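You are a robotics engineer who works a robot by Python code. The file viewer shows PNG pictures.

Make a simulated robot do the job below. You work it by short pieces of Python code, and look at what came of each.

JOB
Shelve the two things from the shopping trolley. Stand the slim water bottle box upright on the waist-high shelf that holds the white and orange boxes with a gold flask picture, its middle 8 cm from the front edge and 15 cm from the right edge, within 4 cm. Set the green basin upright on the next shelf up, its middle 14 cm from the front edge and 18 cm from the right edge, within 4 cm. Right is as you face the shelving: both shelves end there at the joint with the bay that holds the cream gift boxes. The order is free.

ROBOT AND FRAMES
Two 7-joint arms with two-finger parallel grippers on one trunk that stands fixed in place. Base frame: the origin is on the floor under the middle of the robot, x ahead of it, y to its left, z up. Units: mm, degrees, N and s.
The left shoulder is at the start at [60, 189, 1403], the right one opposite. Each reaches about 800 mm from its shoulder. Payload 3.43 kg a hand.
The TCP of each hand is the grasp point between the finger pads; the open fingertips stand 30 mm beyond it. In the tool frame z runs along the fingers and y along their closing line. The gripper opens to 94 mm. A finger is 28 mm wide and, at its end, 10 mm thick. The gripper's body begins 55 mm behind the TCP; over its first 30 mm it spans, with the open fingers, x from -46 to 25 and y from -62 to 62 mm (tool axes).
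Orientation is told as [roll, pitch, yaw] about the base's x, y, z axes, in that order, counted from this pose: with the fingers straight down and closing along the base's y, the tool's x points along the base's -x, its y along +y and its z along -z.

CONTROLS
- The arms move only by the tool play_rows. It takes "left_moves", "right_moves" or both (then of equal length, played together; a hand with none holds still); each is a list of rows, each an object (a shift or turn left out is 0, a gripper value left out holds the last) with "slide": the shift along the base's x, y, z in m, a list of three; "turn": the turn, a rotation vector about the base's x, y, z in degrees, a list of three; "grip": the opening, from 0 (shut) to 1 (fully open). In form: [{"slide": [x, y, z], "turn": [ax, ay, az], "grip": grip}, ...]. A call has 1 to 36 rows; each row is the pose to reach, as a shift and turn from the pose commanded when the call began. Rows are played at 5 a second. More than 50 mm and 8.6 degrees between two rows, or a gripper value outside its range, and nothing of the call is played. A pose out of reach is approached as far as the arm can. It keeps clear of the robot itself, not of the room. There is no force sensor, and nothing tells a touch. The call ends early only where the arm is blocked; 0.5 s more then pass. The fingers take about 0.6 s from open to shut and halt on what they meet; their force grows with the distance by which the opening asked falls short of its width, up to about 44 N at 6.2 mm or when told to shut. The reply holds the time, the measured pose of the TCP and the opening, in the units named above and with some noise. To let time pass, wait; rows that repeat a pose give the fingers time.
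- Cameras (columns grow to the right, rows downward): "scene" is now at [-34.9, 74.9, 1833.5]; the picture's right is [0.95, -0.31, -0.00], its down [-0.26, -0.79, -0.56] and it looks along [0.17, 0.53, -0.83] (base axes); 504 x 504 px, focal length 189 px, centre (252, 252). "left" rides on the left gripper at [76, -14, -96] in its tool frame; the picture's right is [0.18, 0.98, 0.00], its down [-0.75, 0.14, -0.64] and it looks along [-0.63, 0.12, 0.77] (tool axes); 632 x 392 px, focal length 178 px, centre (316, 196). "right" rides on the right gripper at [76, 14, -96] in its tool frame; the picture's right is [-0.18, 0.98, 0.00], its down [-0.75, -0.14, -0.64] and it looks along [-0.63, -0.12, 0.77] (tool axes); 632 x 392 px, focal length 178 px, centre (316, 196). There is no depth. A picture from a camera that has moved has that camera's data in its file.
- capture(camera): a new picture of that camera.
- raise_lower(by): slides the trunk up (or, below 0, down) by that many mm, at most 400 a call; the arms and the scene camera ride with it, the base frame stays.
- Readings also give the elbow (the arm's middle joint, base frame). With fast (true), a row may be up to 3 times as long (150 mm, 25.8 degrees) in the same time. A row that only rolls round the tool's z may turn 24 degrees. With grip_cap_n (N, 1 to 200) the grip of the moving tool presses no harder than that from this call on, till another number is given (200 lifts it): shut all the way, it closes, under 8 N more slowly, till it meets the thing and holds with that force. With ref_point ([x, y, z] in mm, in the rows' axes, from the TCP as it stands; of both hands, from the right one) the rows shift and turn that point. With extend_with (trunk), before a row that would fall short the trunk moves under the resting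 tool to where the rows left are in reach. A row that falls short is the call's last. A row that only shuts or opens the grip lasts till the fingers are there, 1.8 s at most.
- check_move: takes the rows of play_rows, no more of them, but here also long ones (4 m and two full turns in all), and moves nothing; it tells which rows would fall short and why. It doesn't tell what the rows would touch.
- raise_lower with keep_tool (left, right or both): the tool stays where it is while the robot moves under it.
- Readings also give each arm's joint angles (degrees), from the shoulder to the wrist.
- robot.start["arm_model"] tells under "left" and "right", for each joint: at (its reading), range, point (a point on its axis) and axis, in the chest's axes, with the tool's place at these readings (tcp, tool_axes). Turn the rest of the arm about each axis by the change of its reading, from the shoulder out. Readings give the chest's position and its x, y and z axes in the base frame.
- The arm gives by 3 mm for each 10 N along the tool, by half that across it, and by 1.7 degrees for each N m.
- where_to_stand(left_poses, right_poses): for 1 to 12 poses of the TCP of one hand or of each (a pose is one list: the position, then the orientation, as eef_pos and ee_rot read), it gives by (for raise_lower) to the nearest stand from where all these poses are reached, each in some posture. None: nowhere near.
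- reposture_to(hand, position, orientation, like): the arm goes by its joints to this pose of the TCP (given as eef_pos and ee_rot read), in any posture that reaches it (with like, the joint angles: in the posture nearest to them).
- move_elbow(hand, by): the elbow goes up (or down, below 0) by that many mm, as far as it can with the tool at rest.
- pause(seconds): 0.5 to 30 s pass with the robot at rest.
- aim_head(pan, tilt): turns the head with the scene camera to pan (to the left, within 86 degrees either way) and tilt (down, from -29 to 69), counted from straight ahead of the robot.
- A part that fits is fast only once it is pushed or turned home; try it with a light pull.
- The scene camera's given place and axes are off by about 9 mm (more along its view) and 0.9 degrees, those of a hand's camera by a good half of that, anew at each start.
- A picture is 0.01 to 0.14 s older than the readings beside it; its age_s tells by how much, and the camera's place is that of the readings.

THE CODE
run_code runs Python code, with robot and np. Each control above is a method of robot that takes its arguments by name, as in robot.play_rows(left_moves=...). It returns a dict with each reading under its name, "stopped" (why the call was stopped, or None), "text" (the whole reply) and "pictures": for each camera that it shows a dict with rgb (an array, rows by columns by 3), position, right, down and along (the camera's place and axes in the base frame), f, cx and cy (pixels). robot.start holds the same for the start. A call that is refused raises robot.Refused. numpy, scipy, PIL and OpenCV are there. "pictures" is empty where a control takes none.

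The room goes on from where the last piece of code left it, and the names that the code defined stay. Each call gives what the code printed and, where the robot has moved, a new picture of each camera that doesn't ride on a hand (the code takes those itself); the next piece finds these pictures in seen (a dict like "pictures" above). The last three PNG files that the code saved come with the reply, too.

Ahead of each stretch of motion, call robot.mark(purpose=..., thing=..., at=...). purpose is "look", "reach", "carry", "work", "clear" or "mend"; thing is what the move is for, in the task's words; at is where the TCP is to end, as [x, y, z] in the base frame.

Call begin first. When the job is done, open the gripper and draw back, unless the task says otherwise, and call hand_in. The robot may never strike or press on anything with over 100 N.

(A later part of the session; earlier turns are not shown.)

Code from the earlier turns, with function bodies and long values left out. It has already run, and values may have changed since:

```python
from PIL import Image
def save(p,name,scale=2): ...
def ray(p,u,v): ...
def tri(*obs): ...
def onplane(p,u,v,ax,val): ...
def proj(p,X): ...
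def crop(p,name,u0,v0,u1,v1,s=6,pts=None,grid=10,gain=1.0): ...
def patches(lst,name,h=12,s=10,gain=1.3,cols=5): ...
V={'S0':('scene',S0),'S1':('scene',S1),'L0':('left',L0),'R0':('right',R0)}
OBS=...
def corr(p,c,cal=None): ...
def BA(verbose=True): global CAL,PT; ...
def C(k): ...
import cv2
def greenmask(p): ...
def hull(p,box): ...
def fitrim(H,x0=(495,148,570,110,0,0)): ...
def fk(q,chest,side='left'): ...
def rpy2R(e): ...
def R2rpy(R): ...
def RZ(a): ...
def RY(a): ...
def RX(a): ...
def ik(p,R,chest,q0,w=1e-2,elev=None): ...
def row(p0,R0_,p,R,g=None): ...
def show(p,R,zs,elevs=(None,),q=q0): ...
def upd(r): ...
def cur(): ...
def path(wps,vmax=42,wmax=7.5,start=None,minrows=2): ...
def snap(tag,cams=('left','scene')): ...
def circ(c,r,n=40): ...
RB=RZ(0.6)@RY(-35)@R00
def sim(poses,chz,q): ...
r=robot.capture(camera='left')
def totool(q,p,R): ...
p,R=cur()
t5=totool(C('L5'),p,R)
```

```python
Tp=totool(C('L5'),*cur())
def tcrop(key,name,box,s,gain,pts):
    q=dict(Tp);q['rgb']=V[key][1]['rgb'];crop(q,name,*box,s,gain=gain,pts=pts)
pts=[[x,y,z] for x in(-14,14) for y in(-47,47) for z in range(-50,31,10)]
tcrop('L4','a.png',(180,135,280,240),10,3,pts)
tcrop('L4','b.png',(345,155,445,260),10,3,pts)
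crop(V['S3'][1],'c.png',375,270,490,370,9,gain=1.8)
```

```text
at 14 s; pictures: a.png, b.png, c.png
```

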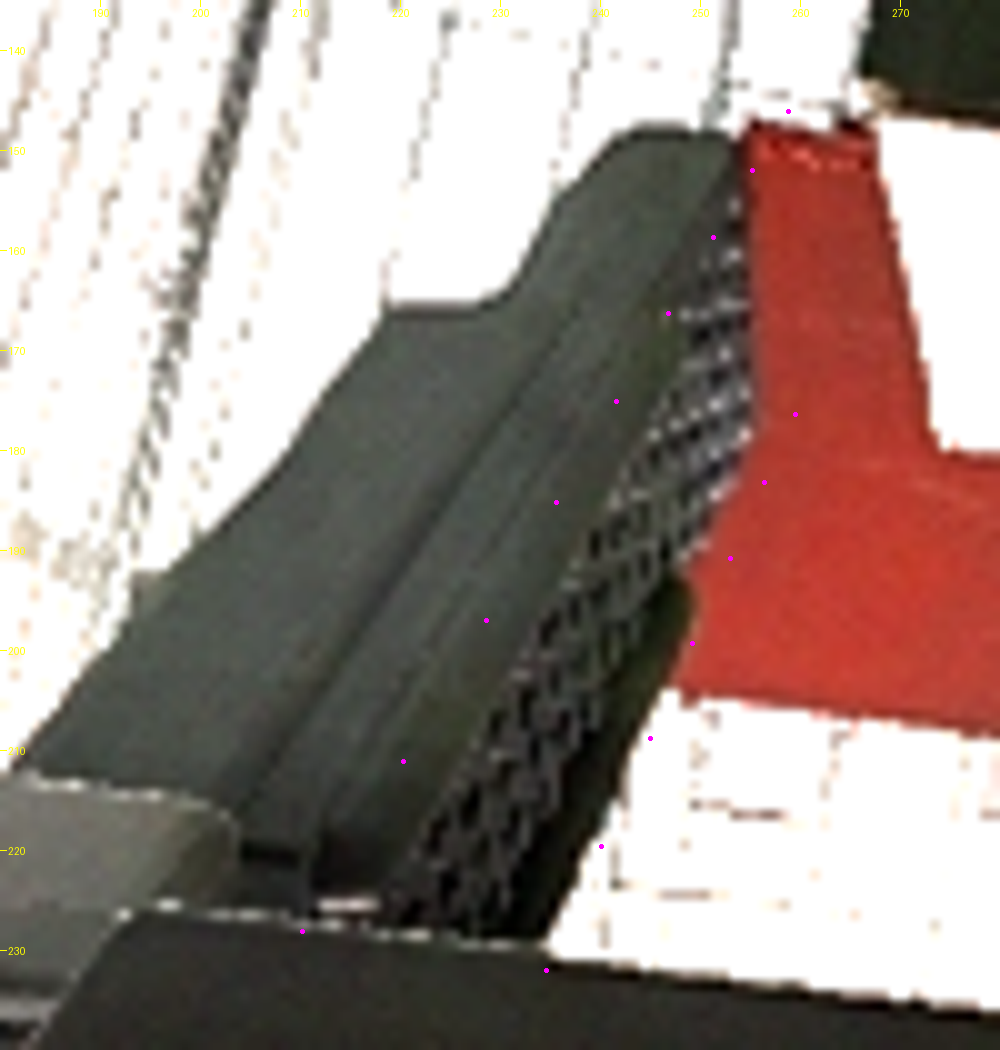

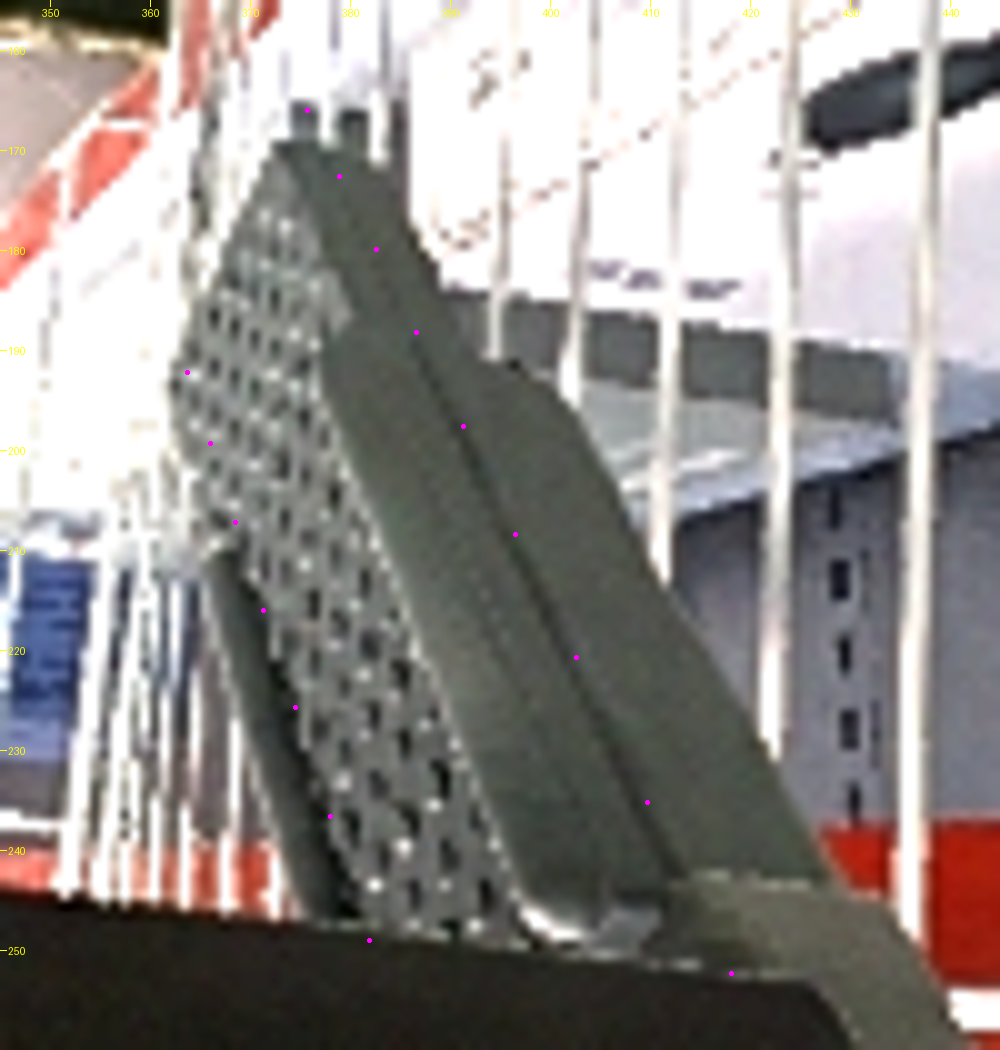

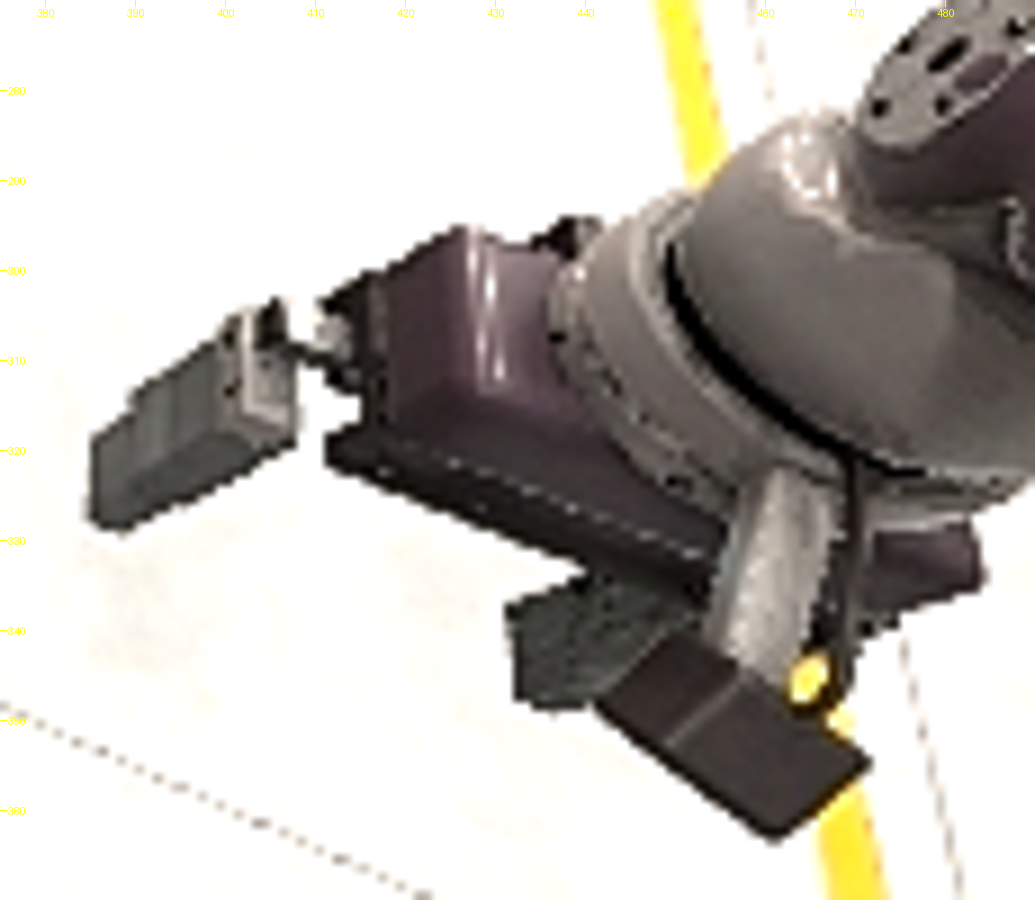

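```python
Gp,GR=cur()
robot.mark(purpose='carry',thing='slim water bottle box',at=[451,481,1074])
upd(robot.raise_lower(by=260))
snap('6',('left','scene','right'))
a=np.hstack([V['L5'][1]['rgb'][:260,190:440],V['L6'][1]['rgb'][:260,190:440]])
Image.fromarray(np.clip(a*1.8,0,255).astype(np.uint8)).resize((1250,650)).save('a.png')
p,R=cur();dp=p-Gp
cs=[[x,y,z] for x in(656.5,735.5) for y in(89,168) for z in(502,758)]
BOXT=[GR.T@(np.array(c)-Gp) for c in cs]
crop(C('R6'),'b.png',380,100,632,392,4,gain=1.3,pts=[p+R@c for c in BOXT])
crop(C('S6'),'c.png',170,170,370,350,6,gain=1.3,pts=[p+R@c for c in BOXT])
```

```text
stopped: None | {'time_s': 18.0, 'left_eef_pos': [695.4, 127.7, 989.2], 'left_ee_rot': [0.2, -35.1, 0.8], 'left_finger_gap': 87.1, 'left_joint angles': [-6.9, 72.5, 9.5, 56.6, -36.0, 7.9, 42.1], 'left_elbow': [372.0, 152.6, 1338.0], 'chest position': [3.2, -0.0, 1301.5]}
at 18 s; pictures: scene, a.png, b.png, c.png
```

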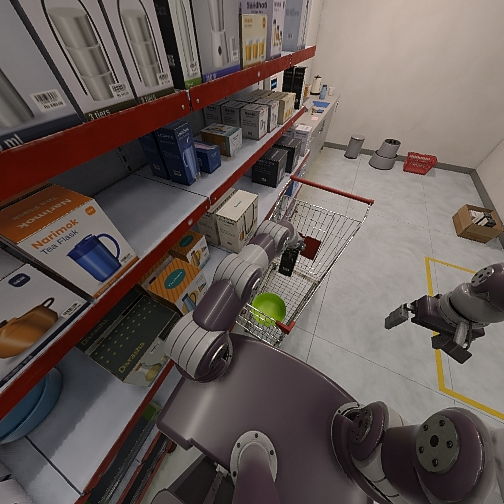

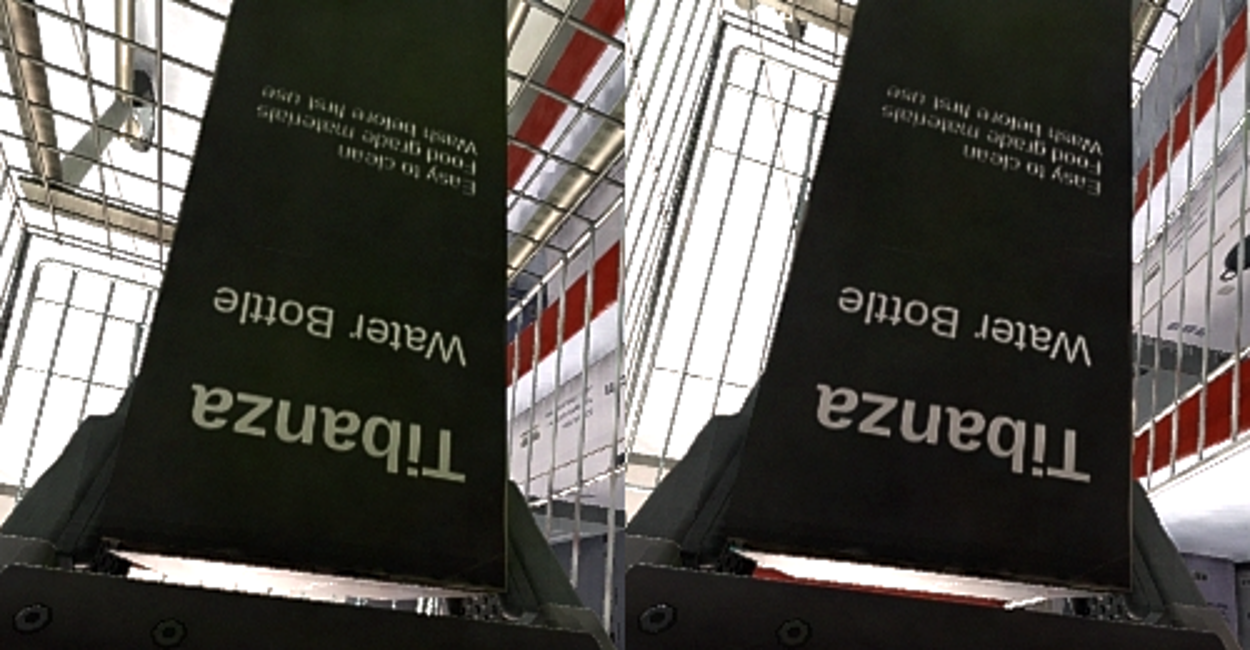

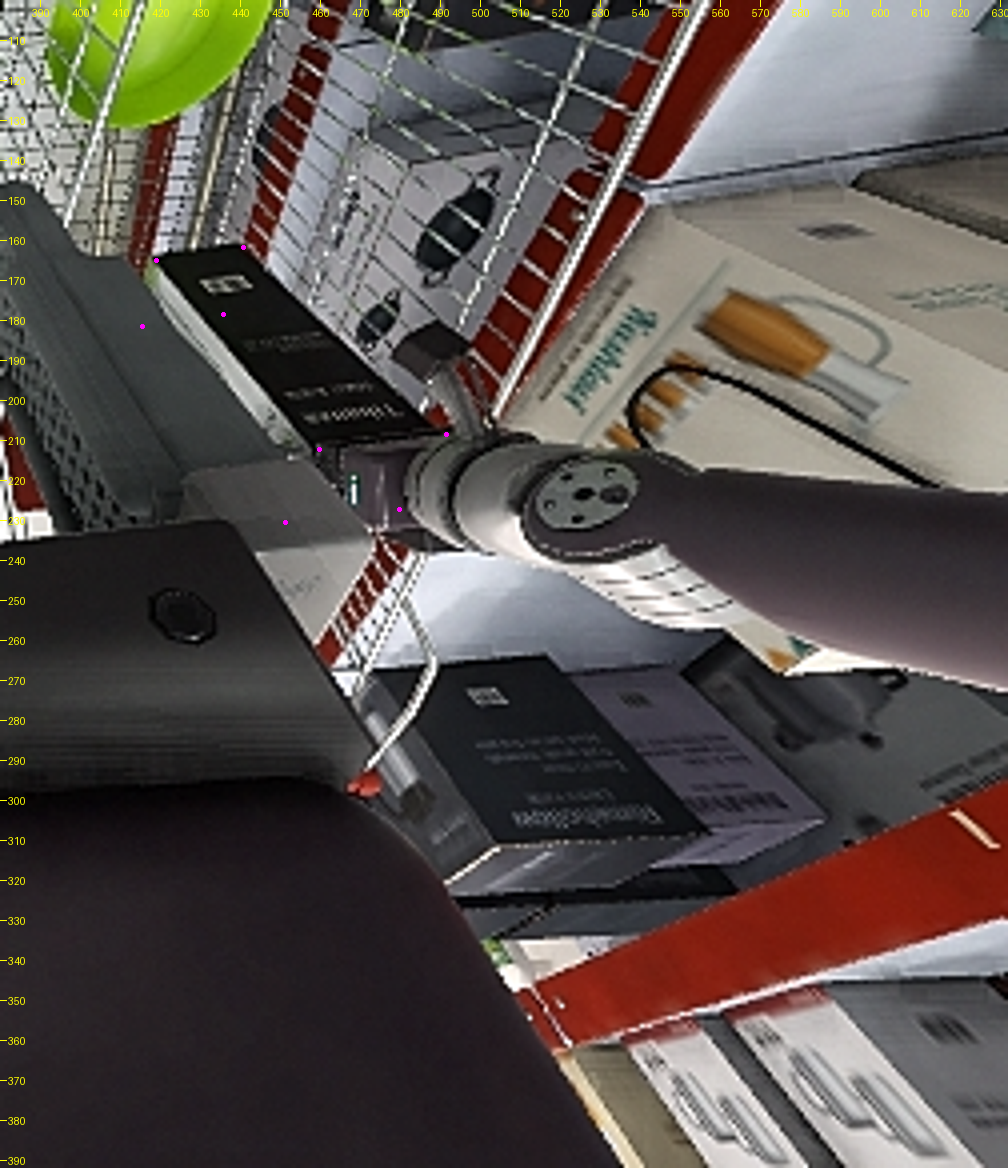

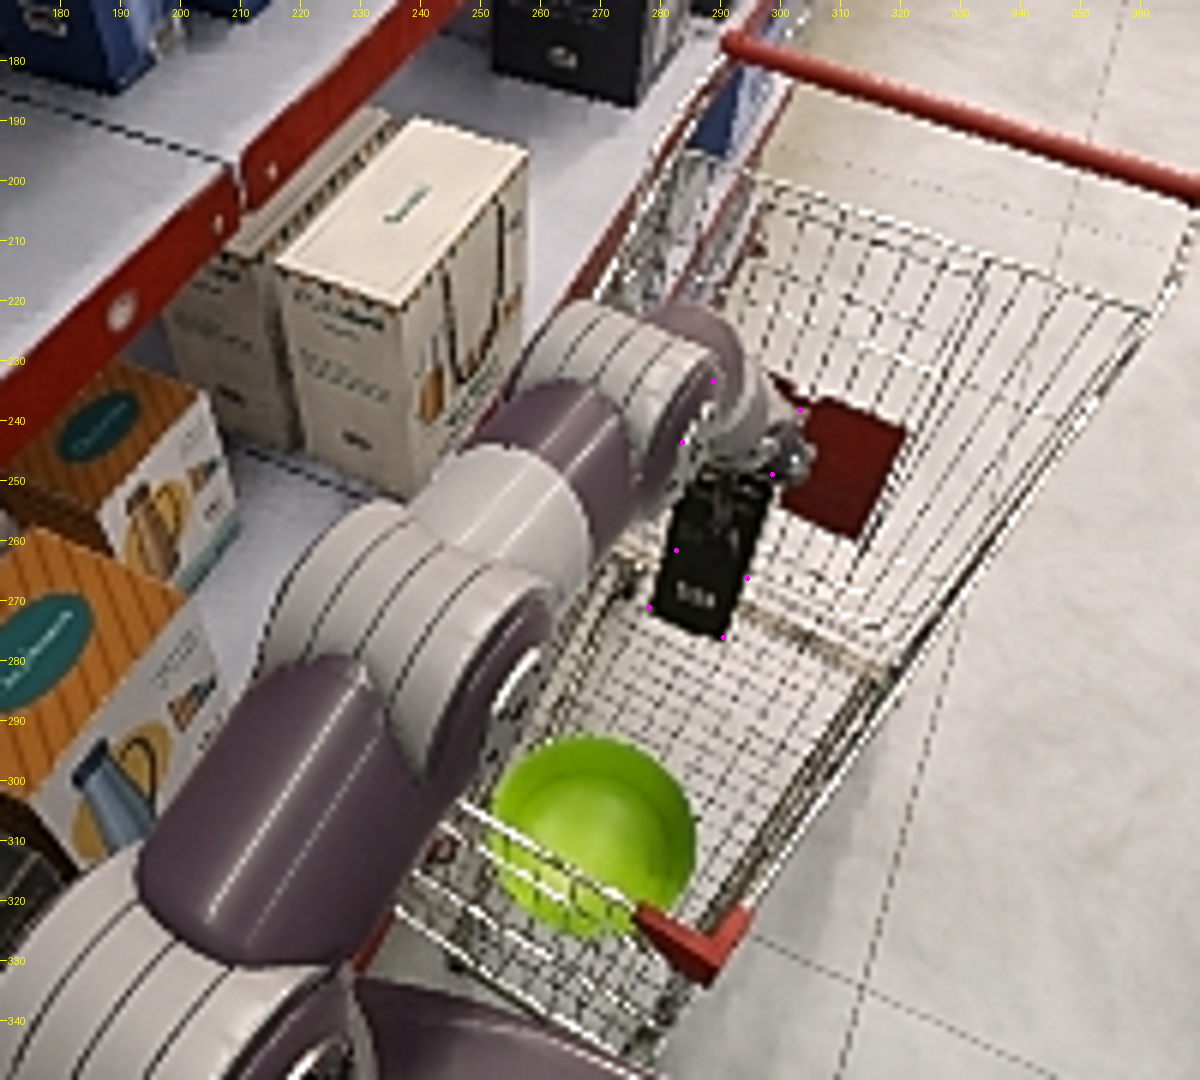

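```python
def line3(obs,xs):
    N=[];D=[]
    for k,a,b in obs:
        o,d1=ray(C(k),*a);_,d2=ray(C(k),*b);n=np.cross(d1,d2);n/=np.linalg.norm(n);N.append(n);D.append(n@o)
    N=np.array(N);D=np.array(D)
    return np.array([np.r_[x,np.linalg.lstsq(N[:,1:],D-N[:,0]*x,rcond=None)[0]] for x in xs])
print('+y rail\n',line3([('R6',(559,100),(503,205)),('L3',(500,117),(412,211)),('L0',(309.7,135),(297,237)),('R0',(527,75),(467,227))],[360,450,550,700]))
print('-y rail\n',line3([('L3',(140,0),(180,212)),('L0',(203,104),(196.3,191)),('R0',(402.5,85),(389,135)),('S1',(291,327.5),(353.5,234)),('R3',(502,130),(450,211))],[320,450,550,700]))
OBS['j2'].update(S6=(209,197),S4=(196.5,135))
OBS['j1'].update(R6=(540,146.5),S4=(237,223.8))
OBS['c_tnf'].update(S4=(232.8,170.5),S6=(236.5,221))
OBS['c_tff'].update(S4=(260.3,147.5),S6=(258,195.5))
OBS['k1']=dict(S4=(183.7,223),L0=(347.7,140.5),S6=(201,269))
OBS['k2']=dict(S4=(191.5,190.5),L0=(387.3,164),S6=(204.5,235))
BA(False)
for n in('j1','j2','k1','k2','c_tnf'):print(n,PT[n])
RP=RZ(90-0.8)@cur()[1]
wps=[([630,140,1090],RZ(12)@RB),([500,235,1165],RZ(66)@RB),([453,385,1160],RP),([451,440,1125],RP),([451,478,1095],RP)]
rows,poses=path(wps,vmax=38,wmax=7)
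print(len(rows),robot.check_move(left_moves=rows)['text'])
for p,R in poses:
    cs=np.array([p+R@c for c in BOXT]);print(p,'box y',cs[:,1].min().round(),cs[:,1].max().round(),'z',cs[:,2].min().round(),cs[:,2].max().round(),'x',cs[:,0].min().round(),cs[:,0].max().round())
```

```text
+y rail
 [[360.  329.1 867.1]
 [450.  332.7 871.7]
 [550.  336.6 876.9]
 [700.  342.4 884.6]]
-y rail
 [[320.    4.7 860.4]
 [450.  -26.4 871.9]
 [550.  -50.3 880.8]
 [700.  -86.2 894.2]]
j1 [602.6 401.2 844.9]
j2 [ 598.5  535.8 1217.5]
k1 [ 318.2  411.4 1084.7]
k2 [627.1 689.5 872.3]
c_tnf [ 618.5  410.9 1106.2]
20 every row is in reach
[ 686.2  128.5 1005.6] box y 88.0 169.0 z 778.0 1034.0 x 647.0 729.0
[ 667.6  131.1 1038.2] box y 89.0 173.0 z 811.0 1067.0 x 627.0 712.0
[ 647.6  135.3 1069.8] box y 91.0 180.0 z 842.0 1098.0 x 605.0 694.0
[ 622.7  142.3 1096.2] box y 95.0 190.0 z 869.0 1125.0 x 576.0 672.0
[ 600.6  150.8 1114.1] box y 100.0 202.0 z 887.0 1143.0 x 551.0 653.0
[ 582.3  159.9 1127.9] box y 107.0 214.0 z 900.0 1157.0 x 530.0 637.0
[ 565.9  169.9 1139.1] box y 116.0 226.0 z 912.0 1168.0 x 512.0 622.0
[ 550.6  180.9 1148.3] box y 126.0 238.0 z 921.0 1177.0 x 496.0 608.0
[ 536.   193.4 1155.7] box y 139.0 250.0 z 928.0 1184.0 x 481.0 593.0
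[ 521.8  207.6 1161.2] box y 154.0 264.0 z 934.0 1190.0 x 468.0 578.0
[ 507.5  224.7 1164.5] box y 172.0 280.0 z 937.0 1193.0 x 455.0 562.0
[ 493.   246.9 1164.9] box y 197.0 300.0 z 937.0 1194.0 x 443.0 545.0
[ 479.5  277.4 1164.5] box y 231.0 327.0 z 937.0 1193.0 x 432.0 528.0
[ 467.4  313.  1163.5] box y 270.0 360.0 z 936.0 1192.0 x 423.0 512.0
[ 458.1  349.4 1162.1] box y 309.0 393.0 z 934.0 1191.0 x 416.0 500.0
[ 452.9  386.6 1159.8] box y 348.0 429.0 z 932.0 1189.0 x 412.0 493.0
[ 451.4  419.1 1141.9] box y 380.0 462.0 z 914.0 1171.0 x 411.0 492.0
[ 451.   448.7 1118.6] box y 410.0 491.0 z 891.0 1147.0 x 410.0 491.0
[ 451.   469.4 1102.3] box y 431.0 512.0 z 875.0 1131.0 x 410.0 491.0
[ 451.  478. 1095.] box y 439.0 520.0 z 867.0 1124.0 x 410.0 491.0
at 18 s; pictures: scene
```

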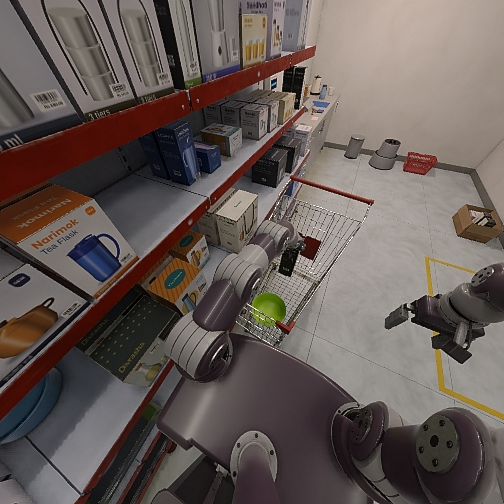

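```python
del OBS['k2'];BA(False)
wps=[([630,142,1080],RZ(12)@RB),([505,235,1148],RZ(64)@RB),([454,380,1145],RP),([452,440,1118],RP),([452,479,1090],RP)]
rows,poses=path(wps,vmax=38,wmax=7)
t=robot.check_move(left_moves=rows)['text'];print(len(rows),t)
if t.startswith('every'):
    robot.mark(purpose='carry',thing='slim water bottle box',at=[452,479,1073])
    upd(robot.play_rows(left_moves=rows))
    snap('7',('left','scene','right'))
    p,R=cur();pts=[p+R@c for c in BOXT]+[PT['j1']]
    crop(C('R7'),'a.png',440,0,632,200,6,gain=1.3,pts=pts)
    crop(C('S7'),'b.png',140,170,290,330,7,gain=1.3,pts=pts)
    save(V['L7'][1],'c.png')
```

```text
20 every row is in reach
stopped: None | {'time_s': 23.0, 'left_eef_pos': [449.8, 479.6, 1088.6], 'left_ee_rot': [0.3, -34.9, 89.7], 'left_finger_gap': 87.1, 'left_joint angles': [23.8, 21.8, 59.6, 57.3, -54.9, 39.9, 109.1], 'left_elbow': [263.5, 277.0, 1438.2], 'chest position': [-0.5, 0.9, 1302.4]}
at 23 s; pictures: scene, a.png, b.png, c.png
```

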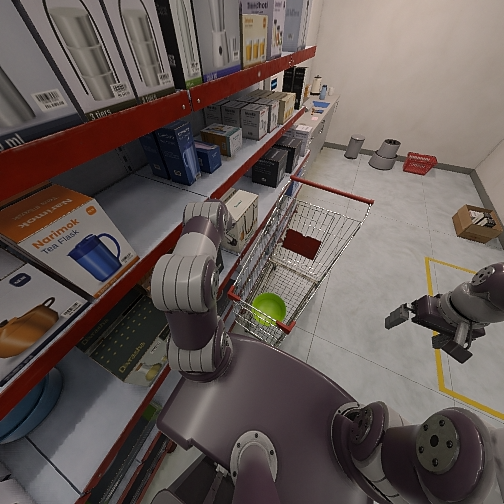

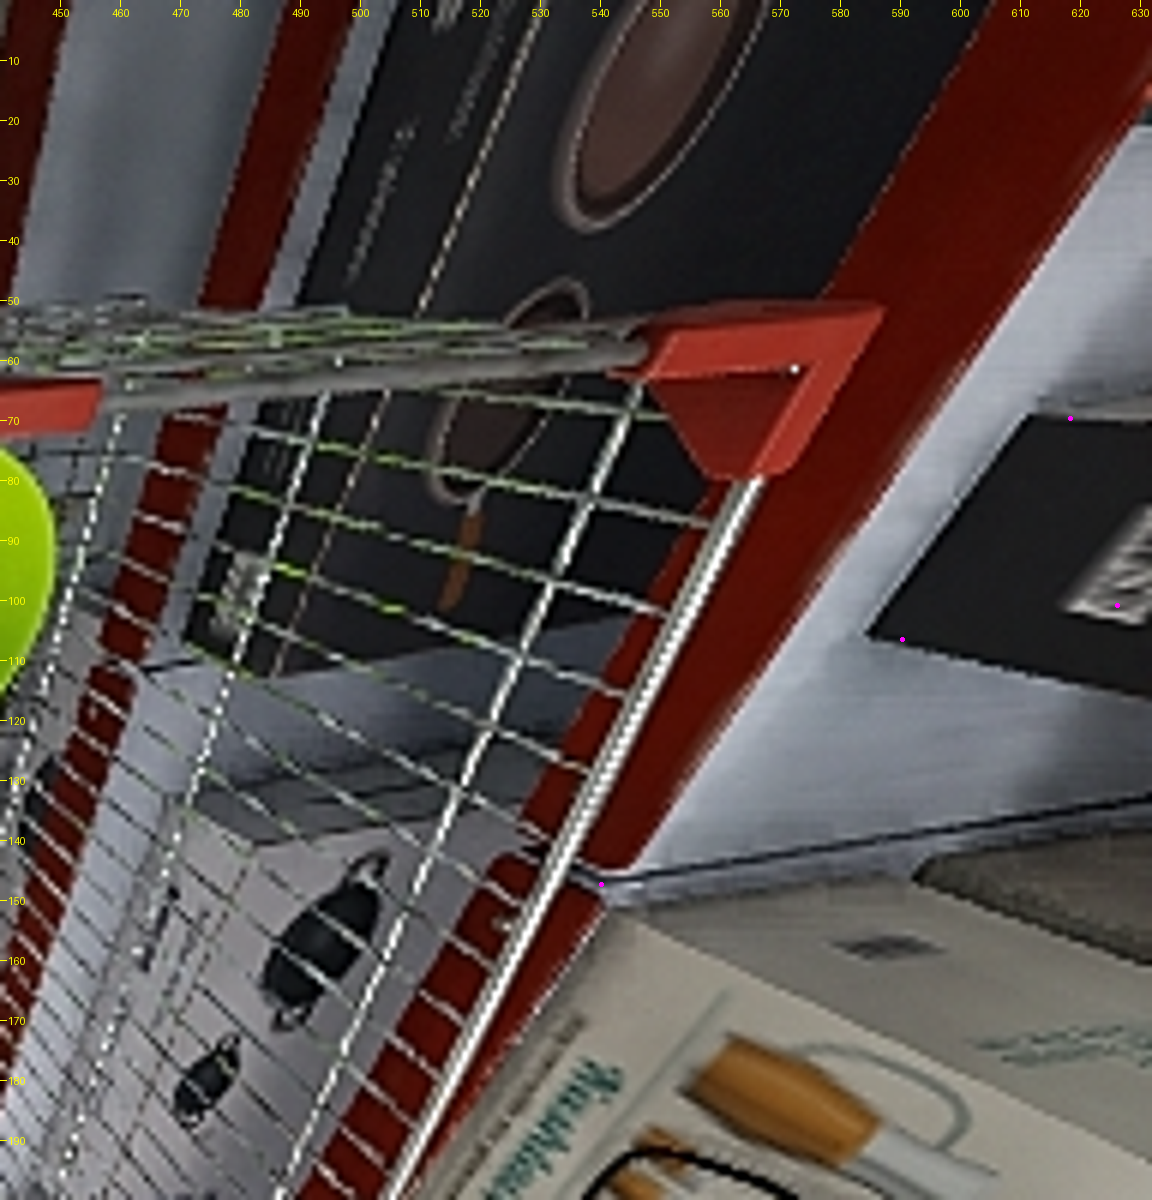

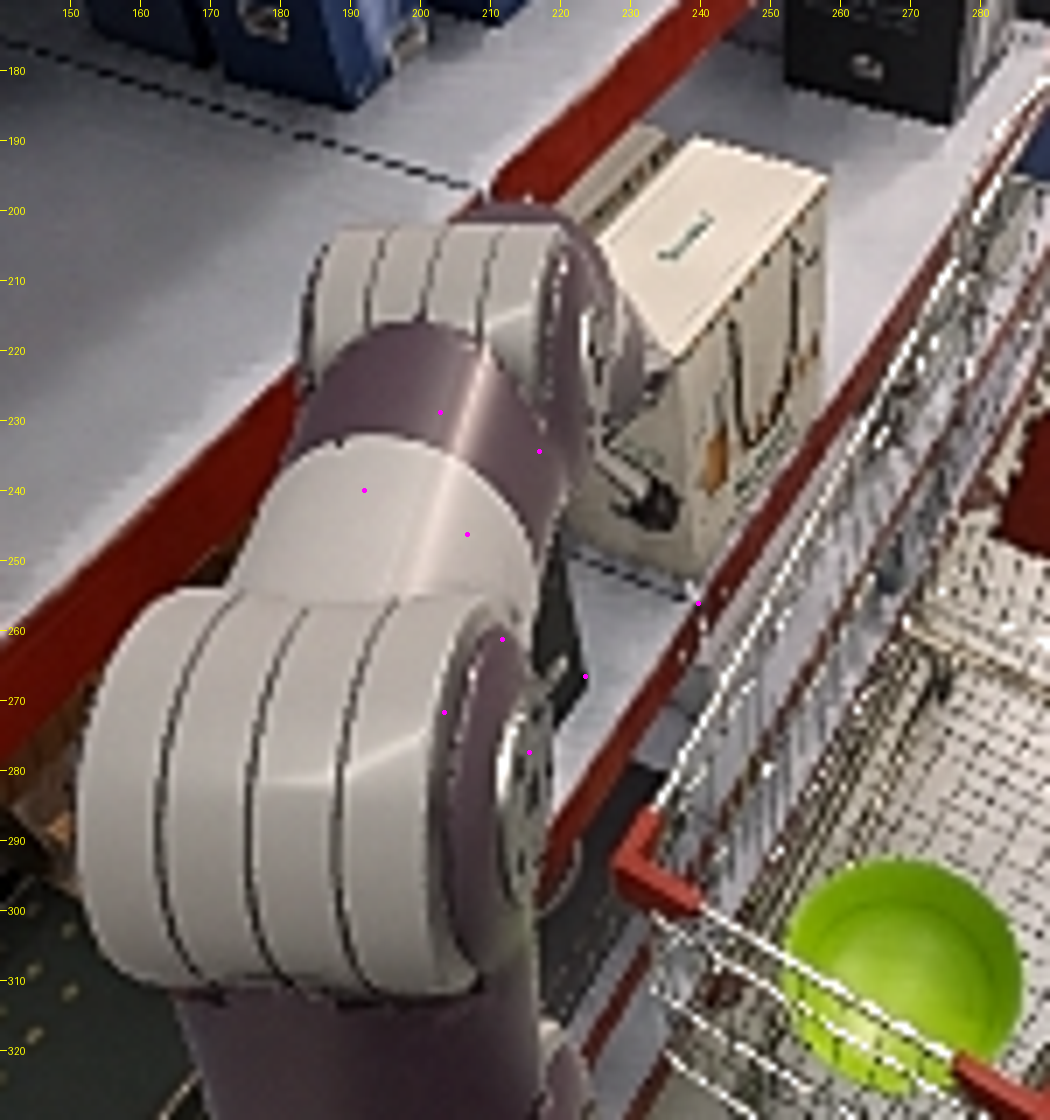

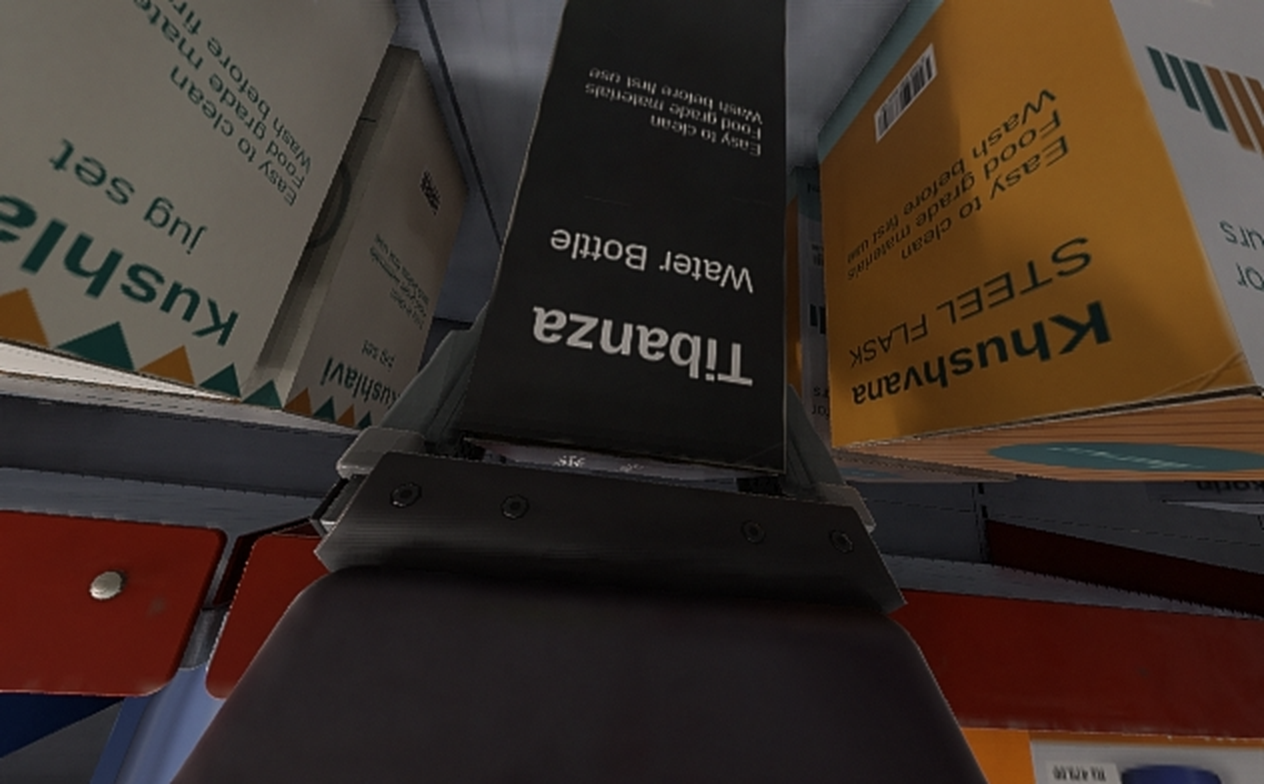

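```python
print(tri((C('R7'),584.3,105.5),(C('S7'),223.7,267.3)))
p,R=cur();print(np.array([p+R@c for c in BOXT]))
for y in(438,442):print(onplane(C('R7'),584.3,105.5,1,y),onplane(C('R7'),611.5,68.7,1,y))
print('shelf joint line',line3([('R7',(545,146),(632,132.7)),('L7',(210,0),(250,123)),('S7',(222,249.5),(238,255))],[603]))
def line3y(obs,ys):
    N=[];D=[]
    for k,a,b in obs:
        o,d1=ray(C(k),*a);_,d2=ray(C(k),*b);n=np.cross(d1,d2);n/=np.linalg.norm(n);N.append(n);D.append(n@o)
    N=np.array(N);D=np.array(D);out=[]
    for y in ys:
        x,z=np.linalg.lstsq(N[:,[0,2]],D-N[:,1]*y,rcond=None)[0];out.append([x,y,z])
    return np.array(out)
print(line3y([('R7',(545,146),(632,132.7)),('L7',(210,0),(250,123)),('S7',(222,249.5),(238,255)),('L3',(431,210),(632,239))],[400,500,600]))
for z in(840,845,850):print(z,onplane(C('R7'),545,144,2,z),onplane(C('R7'),628,22,2,z),onplane(C('L3'),437,207,2,z),onplane(C('L3'),632,56,2,z))
```

```text
(array([491.1, 444.9, 845.1]), [1.3, 1.3])
[[ 487.8  440.8  861. ]
 [ 488.9  440.8 1117. ]
 [ 408.8  442.4  861.4]
 [ 409.9  442.4 1117.4]
 [ 489.3  519.8  861. ]
 [ 490.4  519.8 1117. ]
 [ 410.3  521.4  861.4]
 [ 411.4  521.4 1117.4]]
[487.4 438.  849.7] [406.6 438.  851.5]
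[488.9 442.  846.7] [407.6 442.  848.4]
shelf joint line [[603.  522.3 841.1]]
[[600.2 400.  848.9]
 [599.3 500.  848. ]
 [598.4 600.  847.1]]
840 [595.8 414.8 840. ] [322.  418.1 840. ] [598.3 415.7 840. ] [344.2 418.5 840. ]
845 [592.4 408.6 845. ] [321.2 411.9 845. ] [592.6 409.1 845. ] [344.3 411.9 845. ]
850 [589.  402.4 850. ] [320.4 405.7 850. ] [586.9 402.6 850. ] [344.4 405.3 850. ]
at 23 s; pictures: none, as the robot has not moved
```

```python
from scipy.ndimage import map_coordinates,gaussian_filter
def edge(p,a,b,n=30,w=3,ch=None):
    im=np.asarray(p['rgb']).astype(float);im=im.mean(2) if ch is None else im@np.array(ch,float)
    im=gaussian_filter(im,.6);a=np.array(a,float);b=np.array(b,float);t=(b-a)/np.linalg.norm(b-a);nn=np.array([-t[1],t[0]])
    ss=np.linspace(-w,w,61);out=[]
    for f in np.linspace(0,1,n):
        c=a+f*(b-a);xy=c+ss[:,None]*nn;v=map_coordinates(im,[xy[:,1]-.5,xy[:,0]-.5],order=3,mode='nearest');g=np.abs(np.gradient(v));out.append(xy[g.argmax()])
    out=np.array(out,np.float32);vx,vy,x0,y0=cv2.fitLine(out,cv2.DIST_HUBER,0.5,.01,.01).ravel();d=np.array([vx,vy]);o=np.array([x0,y0])
    return tuple(o+d*((a-o)@d)),tuple(o+d*((b-o)@d))
def pn(q,e):
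    n=np.cross(ray(q,*e[0])[1],ray(q,*e[1])[1]);return n/np.linalg.norm(n)
for k in('L5','L6','L7'):
    q=C(k);e1=edge(q,(281.5,3),(250,138));e2=edge(q,(393,3),(392.5,185));d=np.cross(pn(q,e1),pn(q,e2));d/=d[2];print(k,np.round(e1,1).tolist(),np.round(e2,1).tolist(),np.degrees(d[:2]))
q=C('L4');e1=edge(q,(293,3),(268,135));e2=edge(q,(368,3),(362.5,150));d=np.cross(pn(q,e1),pn(q,e2));d/=d[2];print('L4',np.degrees(d[:2]))
q=C('L7');n1,n2=pn(q,edge(q,(281.5,3),(250,138))),pn(q,edge(q,(393,3),(392.5,185)))
for z in(1100,1000,950):
    # near face y where the two edge planes are 79 apart
    ys=np.linspace(400,480,161);o=q['position']
    xa=o[0]-(n1[1]*(ys-o[1])+n1[2]*(z-o[2]))/n1[0];xb=o[0]-(n2[1]*(ys-o[1])+n2[2]*(z-o[2]))/n2[0]
    i=np.argmin(abs(abs(xa-xb)-79));print(z,ys[i],xa[i].round(1),xb[i].round(1))
crop(C('R7'),'a.png',560,40,632,160,9,gain=2)
crop(C('L3'),'b.png',280,105,335,150,16,gain=2.5)
```

```text
L5 [[282.2, 3.2], [248.2, 137.6]] [[393.0, 3.0], [393.2, 185.0]] [-0.1 -0.5]
L6 [[282.3, 3.2], [248.2, 137.6]] [[392.9, 3.0], [393.0, 185.0]] [-0.1 -0.6]
L7 [[282.7, 3.3], [249.2, 137.8]] [[393.1, 3.0], [391.7, 185.0]] [0.8 0.5]
L4 [-0.4 -0.3]
1100 445.0 491.4 412.5
1000 444.0 489.9 411.2
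950 444.0 489.4 410.2
at 23 s; pictures: a.png, b.png
```

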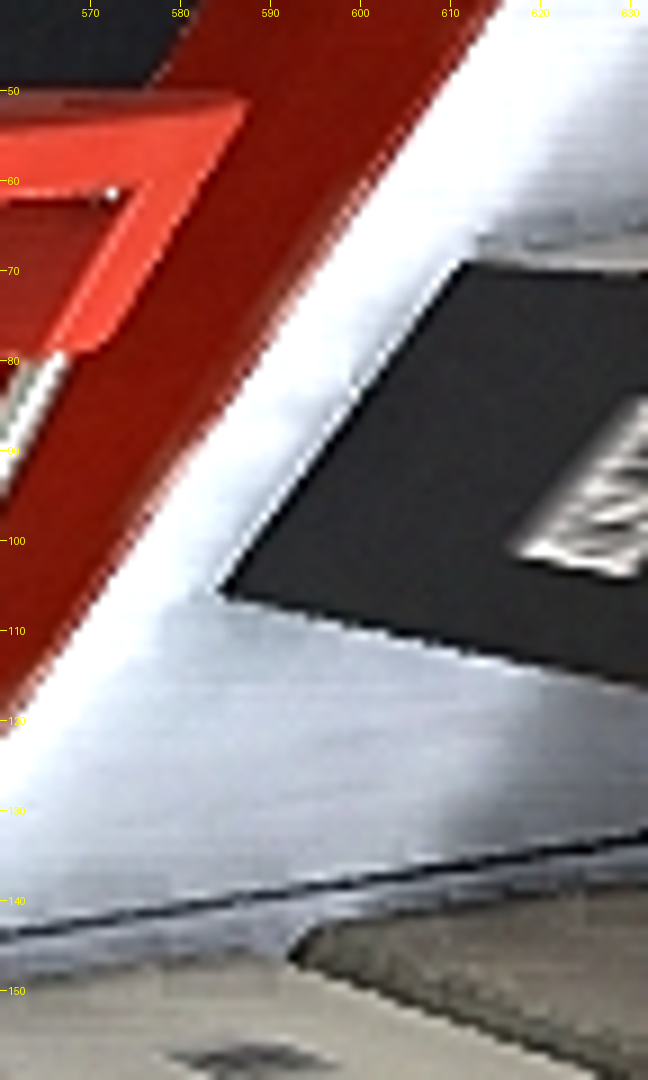

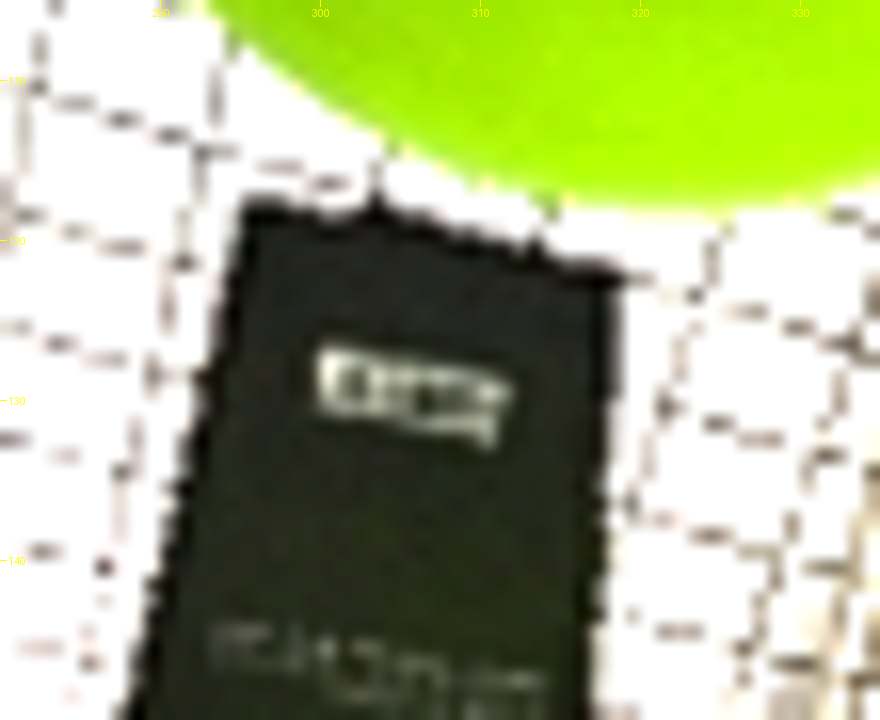

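```python
lst=[(V['L7'][1],209.5,26),(V['R7'][1],592,146.5),(V['L3'][1],483,224),(V['S4'][1],214.5,211.5),(V['L0'][1],350,189),
(V['L7'][1],234,93),(V['L3'][1],537,230),(V['L7'][1],629,193),(V['S4'][1],183.7,223),(V['L0'][1],347.7,140.5),
(V['L7'][1],417,223),(V['S4'][1],151,209.5),(V['L0'][1],406,150.5),(V['L7'][1],53,292.5),(V['S4'][1],205,141),
(V['S6'][1],215.3,198.3),(V['S1'][1],218.3,214.7),(V['R6'][1],419.3,163.3),(V['R6'][1],440.7,160.6),(V['S6'][1],290.5,276.5),
(V['S6'][1],278.3,272),(V['S7'][1],223.7,267.3),(V['R7'][1],584.3,105.5),(V['R7'][1],611.5,68.7),(V['L3'][1],538.5,194)]
patches(lst,'a.png',gain=2)
```

```text
at 23 s; pictures: a.png
```

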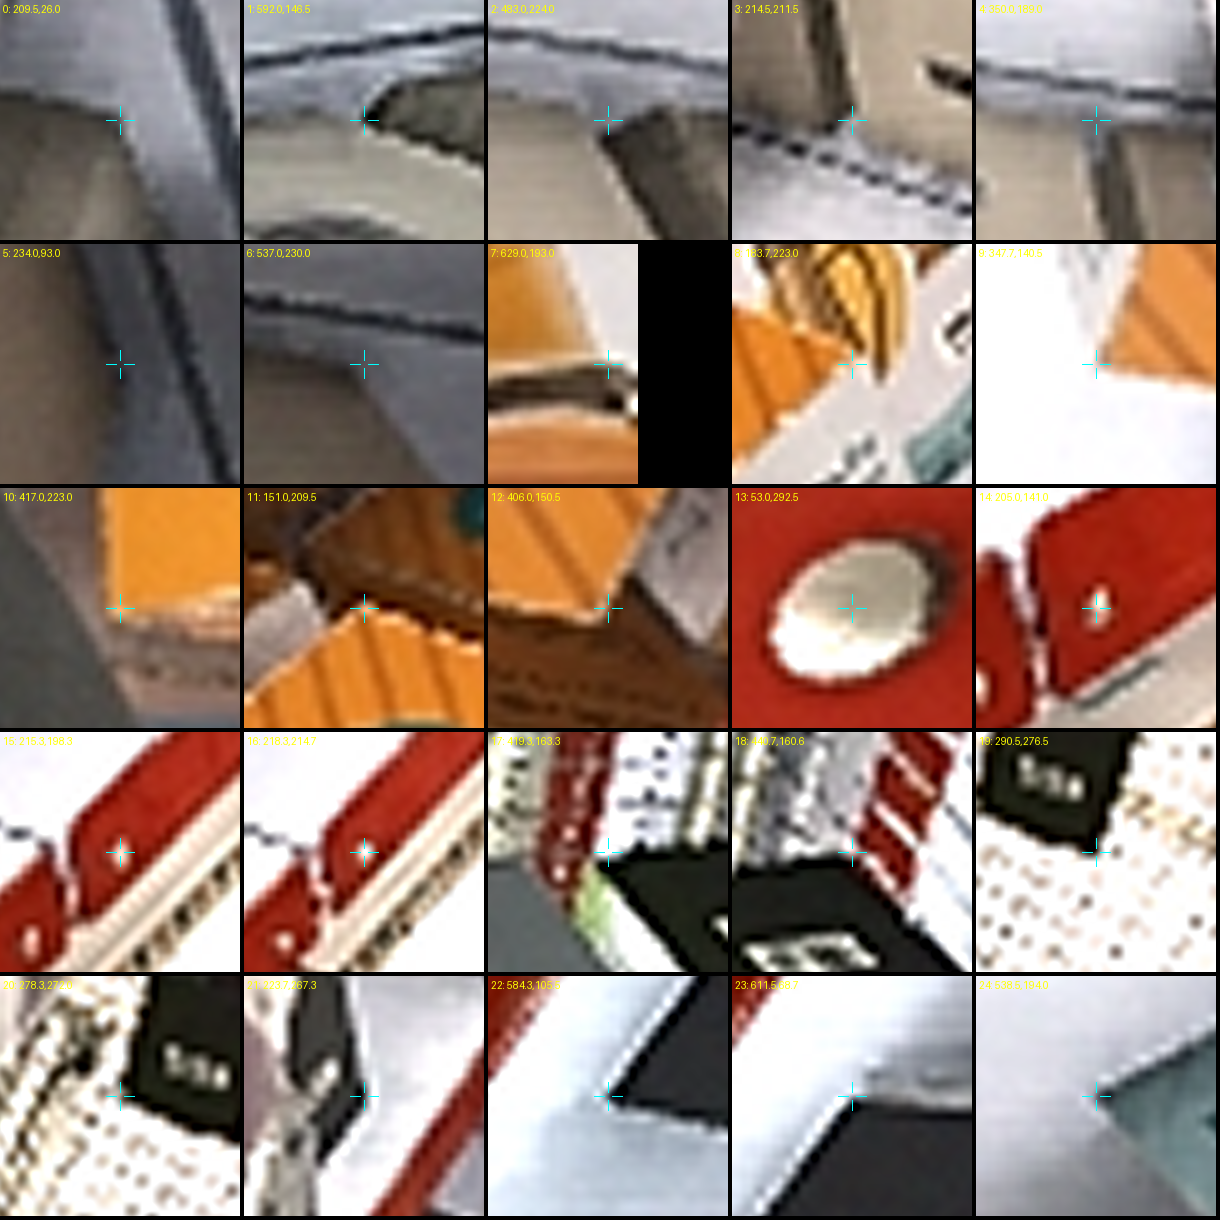

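```python
OBS['c2_bf']=dict(L7=(209.7,25.2),R7=(596,143),L3=(487.3,222.8),S4=(213.8,212),L0=(351.5,189.5))
OBS['c2_bb']=dict(L7=(234,93.5),L3=(536.3,230.5))
OBS['k1'].update(L7=(628.5,194),L0=(348,141.3),S4=(183.7,222.8))
OBS['k3']=dict(L7=(415.8,224),S4=(151.3,209.5),L0=(405,152))
OBS['rivet']=dict(L7=(52.7,292.7),S4=(205.2,141),S6=(215.3,198.3),S1=(218.3,214.6))
OBS['k4']=dict(L3=(538.5,194.2),R0=(581,99),L0=(358,171),S4=(202,224.5))
P7,R7_=cur();P6=np.array([695.4,127.7,989.2]);R6_=rpy2R([.2,-35.1,.8])
for k,(pp,RR) in dict(R6=(P6,R6_),S6=(P6,R6_),R7=(P7,R7_),S7=(P7,R7_)).items():
    V[k+'t']=(V[k][0],totool(V[k][1],pp,RR))
OBS['hb-']=dict(R6t=(418.3,164),S6t=(290.5,276.3),R7t=(584.3,105.7),S7t=(223.8,267.2))
OBS['hb+']=dict(R6t=(440.7,160.5),S6t=(278.3,271.5),R7t=(611.5,68.8))
BA()
print(P7+R7_@PT['hb-'],P7+R7_@PT['hb+'])
```

```text
scene [-1.3 -0.7 -0.9 -0.5  2.3  3. ]
left [ 0.3 -0.2 -0.1  1.9  0.  -5.6]
right [-0.2 -0.1  0.1  3.6 -1.6  0.6]
y1 [  698.9 -1177.2    -0.2] {'S1': 0.5, 'L0': 0.6, 'R0': 0.7, 'R3': 0.7, 'L3': 0.5, 'S3': 0.1}
y2 [ 2077.5 -1176.5     0.1] {'S1': 0.8, 'L0': 0.9, 'R0': 0.9, 'L3': 0.1, 'S3': 0.4, 'L4': 1.6}
t1 [  674.2 -1267.5     0. ] {'S1': 0.4, 'L0': 0.1, 'R0': 0.3}
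t2 [ 677.6 -238.7    0. ] {'S1': 0.7, 'R0': 0.5, 'S0': 0.2, 'S3': 0.4, 'R3': 0.4}
c_tnf [ 616.9  412.5 1105.1] {'S1': 0.8, 'S0': 0.6, 'R0': 0.1, 'L0': 0.1, 'S4': 0.2, 'S6': 0.3}
c_tff [ 852.7  406.1 1106.7] {'S1': 0.2, 'S0': 0.4, 'R0': 0.2, 'S4': 1.0, 'S6': 0.2}
c_bnf [620.1 415.6 844.5] {'S1': 0.8, 'R0': 0.1, 'L0': 0.3}
b_tn+ [655.7 168.8 755.8] {'S1': 0.5, 'L0': 0.5, 'R0': 0.5, 'S0': 1.0, 'L3': 0.5, 'R3': 0.2, 'L4': 0.2}
b_tn- [654.1  88.7 758.1] {'S1': 0.8, 'R0': 0.5, 'S0': 0.0, 'L3': 1.2, 'R3': 0.5, 'L4': 0.3}
b_tf+ [733.9 169.9 756.2] {'S1': 0.8, 'L0': 0.6, 'R0': 0.2, 'S0': 0.8, 'L3': 0.3, 'R3': 0.5, 'L4': 0.2}
b_tf- [730.3  89.7 759.6] {'S1': 0.8, 'S0': 0.7, 'L3': 0.7, 'L4': 0.3}
b_bn+ [652.8 169.  498.6] {'S1': 0.3, 'L0': 0.3, 'R0': 0.5, 'S0': 1.0, 'L3': 0.2, 'R3': 0.5, 'S3': 0.1}
b_bn- [649.6  91.6 505.6] {'S1': 0.2, 'L0': 0.4, 'R0': 0.6, 'S0': 0.5, 'L3': 0.1, 'R3': 0.2, 'S3': 0.2}
j1 [600.3 402.9 843.8] {'S1': 0.1, 'L0': 0.2, 'R0': 0.6, 'S0': 1.9, 'L3': 1.7, 'R6': 0.9, 'S4': 0.3}
tr- [316.6  -0.5 862.6] {'S1': 0.4, 'L0': 0.5, 'R0': 0.3, 'S0': 0.6}
tr+ [353.5 340.  864.6] {'S1': 0.5, 'L0': 1.4, 'R0': 1.3, 'L3': 0.2}
seat1 [977.7  -7.8 583.4] {'S1': 0.3, 'S0': 0.3, 'R0': 0.2}
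seat2 [995.  248.7 600.2] {'S1': 0.1, 'L0': 0.1, 'S0': 0.1}
seat3 [1065.   238.4  736. ] {'S1': 0.3, 'L0': 0.6, 'S0': 0.6, 'L4': 0.2}
seat4 [1038.6  -10.8  737.3] {'S1': 0.4, 'S0': 0.3, 'R0': 0.2, 'L4': 0.3}
blk [1361.4  474.2  840. ] {'S1': 0.3, 'S0': 0.2, 'R0': 0.1}
j2 [ 596.2  537.4 1216.6] {'S1': 0.3, 'S3': 0.0, 'S6': 0.3, 'S4': 0.1}
k1 [ 315.3  411.8 1087.8] {'S4': 1.0, 'L0': 0.8, 'S6': 0.5, 'L7': 0.0}
c2_bf [612.9 552.4 848. ] {'L7': 0.5, 'R7': 0.5, 'L3': 1.3, 'S4': 1.7, 'L0': 0.5}
c2_bb [607.9 662.3 854.5] {'L7': 0.8, 'L3': 0.7}
k3 [ 317.8  549.  1087. ] {'L7': 0.3, 'S4': 0.8, 'L0': 0.2}
rivet [ 640.2  539.4 1181.2] {'L7': 0.0, 'S4': 0.2, 'S6': 0.1, 'S1': 0.2}
k4 [515.  550.2 846.4] {'L3': 0.6, 'R0': 1.1, 'L0': 1.2, 'S4': 0.9}
hb- [169.3 -37.5 174. ] {'R6t': 0.4, 'S6t': 0.7, 'R7t': 0.4, 'S7t': 0.7}
hb+ [169.   43.6 172.4] {'R6t': 0.4, 'S6t': 0.7, 'R7t': 0.2}
[486.2 440.2 848.9] [405.1 439.7 850.7]
at 23 s; pictures: none, as the robot has not moved
```

```python
robot.mark(purpose='carry',thing='slim water bottle box',at=[451,480,1081])
upd(robot.play_rows(left_moves=[{'slide':[.0005,0,-.004]},{'slide':[.001,0,-.008]}]))
snap('8',('left','right'))
a=np.hstack([V['R7'][1]['rgb'][50:135,560:632],V['R8'][1]['rgb'][50:135,560:632]])
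Image.fromarray(np.clip(a*1.5,0,255).astype(np.uint8)).resize((144*9,85*9),Image.BICUBIC).save('a.png')
for k in('R7','R8'):
    e=edge(V[k][1],(606,74),(586,101),w=6);print(k,np.round(e,1).tolist(),onplane(C(k),*np.mean(e,0),1,440))
for k in('L7','L8'):
    q=C(k);print(np.round(edge(q,(281.5,3),(250,138)),1).tolist(),np.round(edge(q,(393,3),(392.5,185)),1).tolist(),np.round(edge(q,(250,221.5),(340,231),w=4),1).tolist())
```

```text
stopped: None | {'time_s': 23.9, 'left_eef_pos': [452.3, 479.2, 1089.1], 'left_ee_rot': [0.4, -35.0, 89.6], 'left_finger_gap': 87.1, 'left_joint angles': [23.7, 22.9, 59.3, 56.5, -54.9, 40.1, 109.0], 'left_elbow': [264.6, 277.6, 1434.6], 'chest position': [-0.3, 1.0, 1302.1]}
R7 [[607.0, 74.7], [587.0, 101.7]] [445.6 440.  848.8]
R8 [[606.2, 74.1], [586.2, 101.1]] [446.2 440.  847. ]
[[282.7, 3.3], [249.2, 137.8]] [[393.1, 3.0], [391.7, 185.0]] [[250.1, 221.1], [339.9, 232.1]]
[[282.7, 3.3], [249.2, 137.8]] [[393.2, 3.0], [391.7, 185.0]] [[250.1, 220.9], [339.8, 232.2]]
at 24 s; pictures: scene, a.png
```

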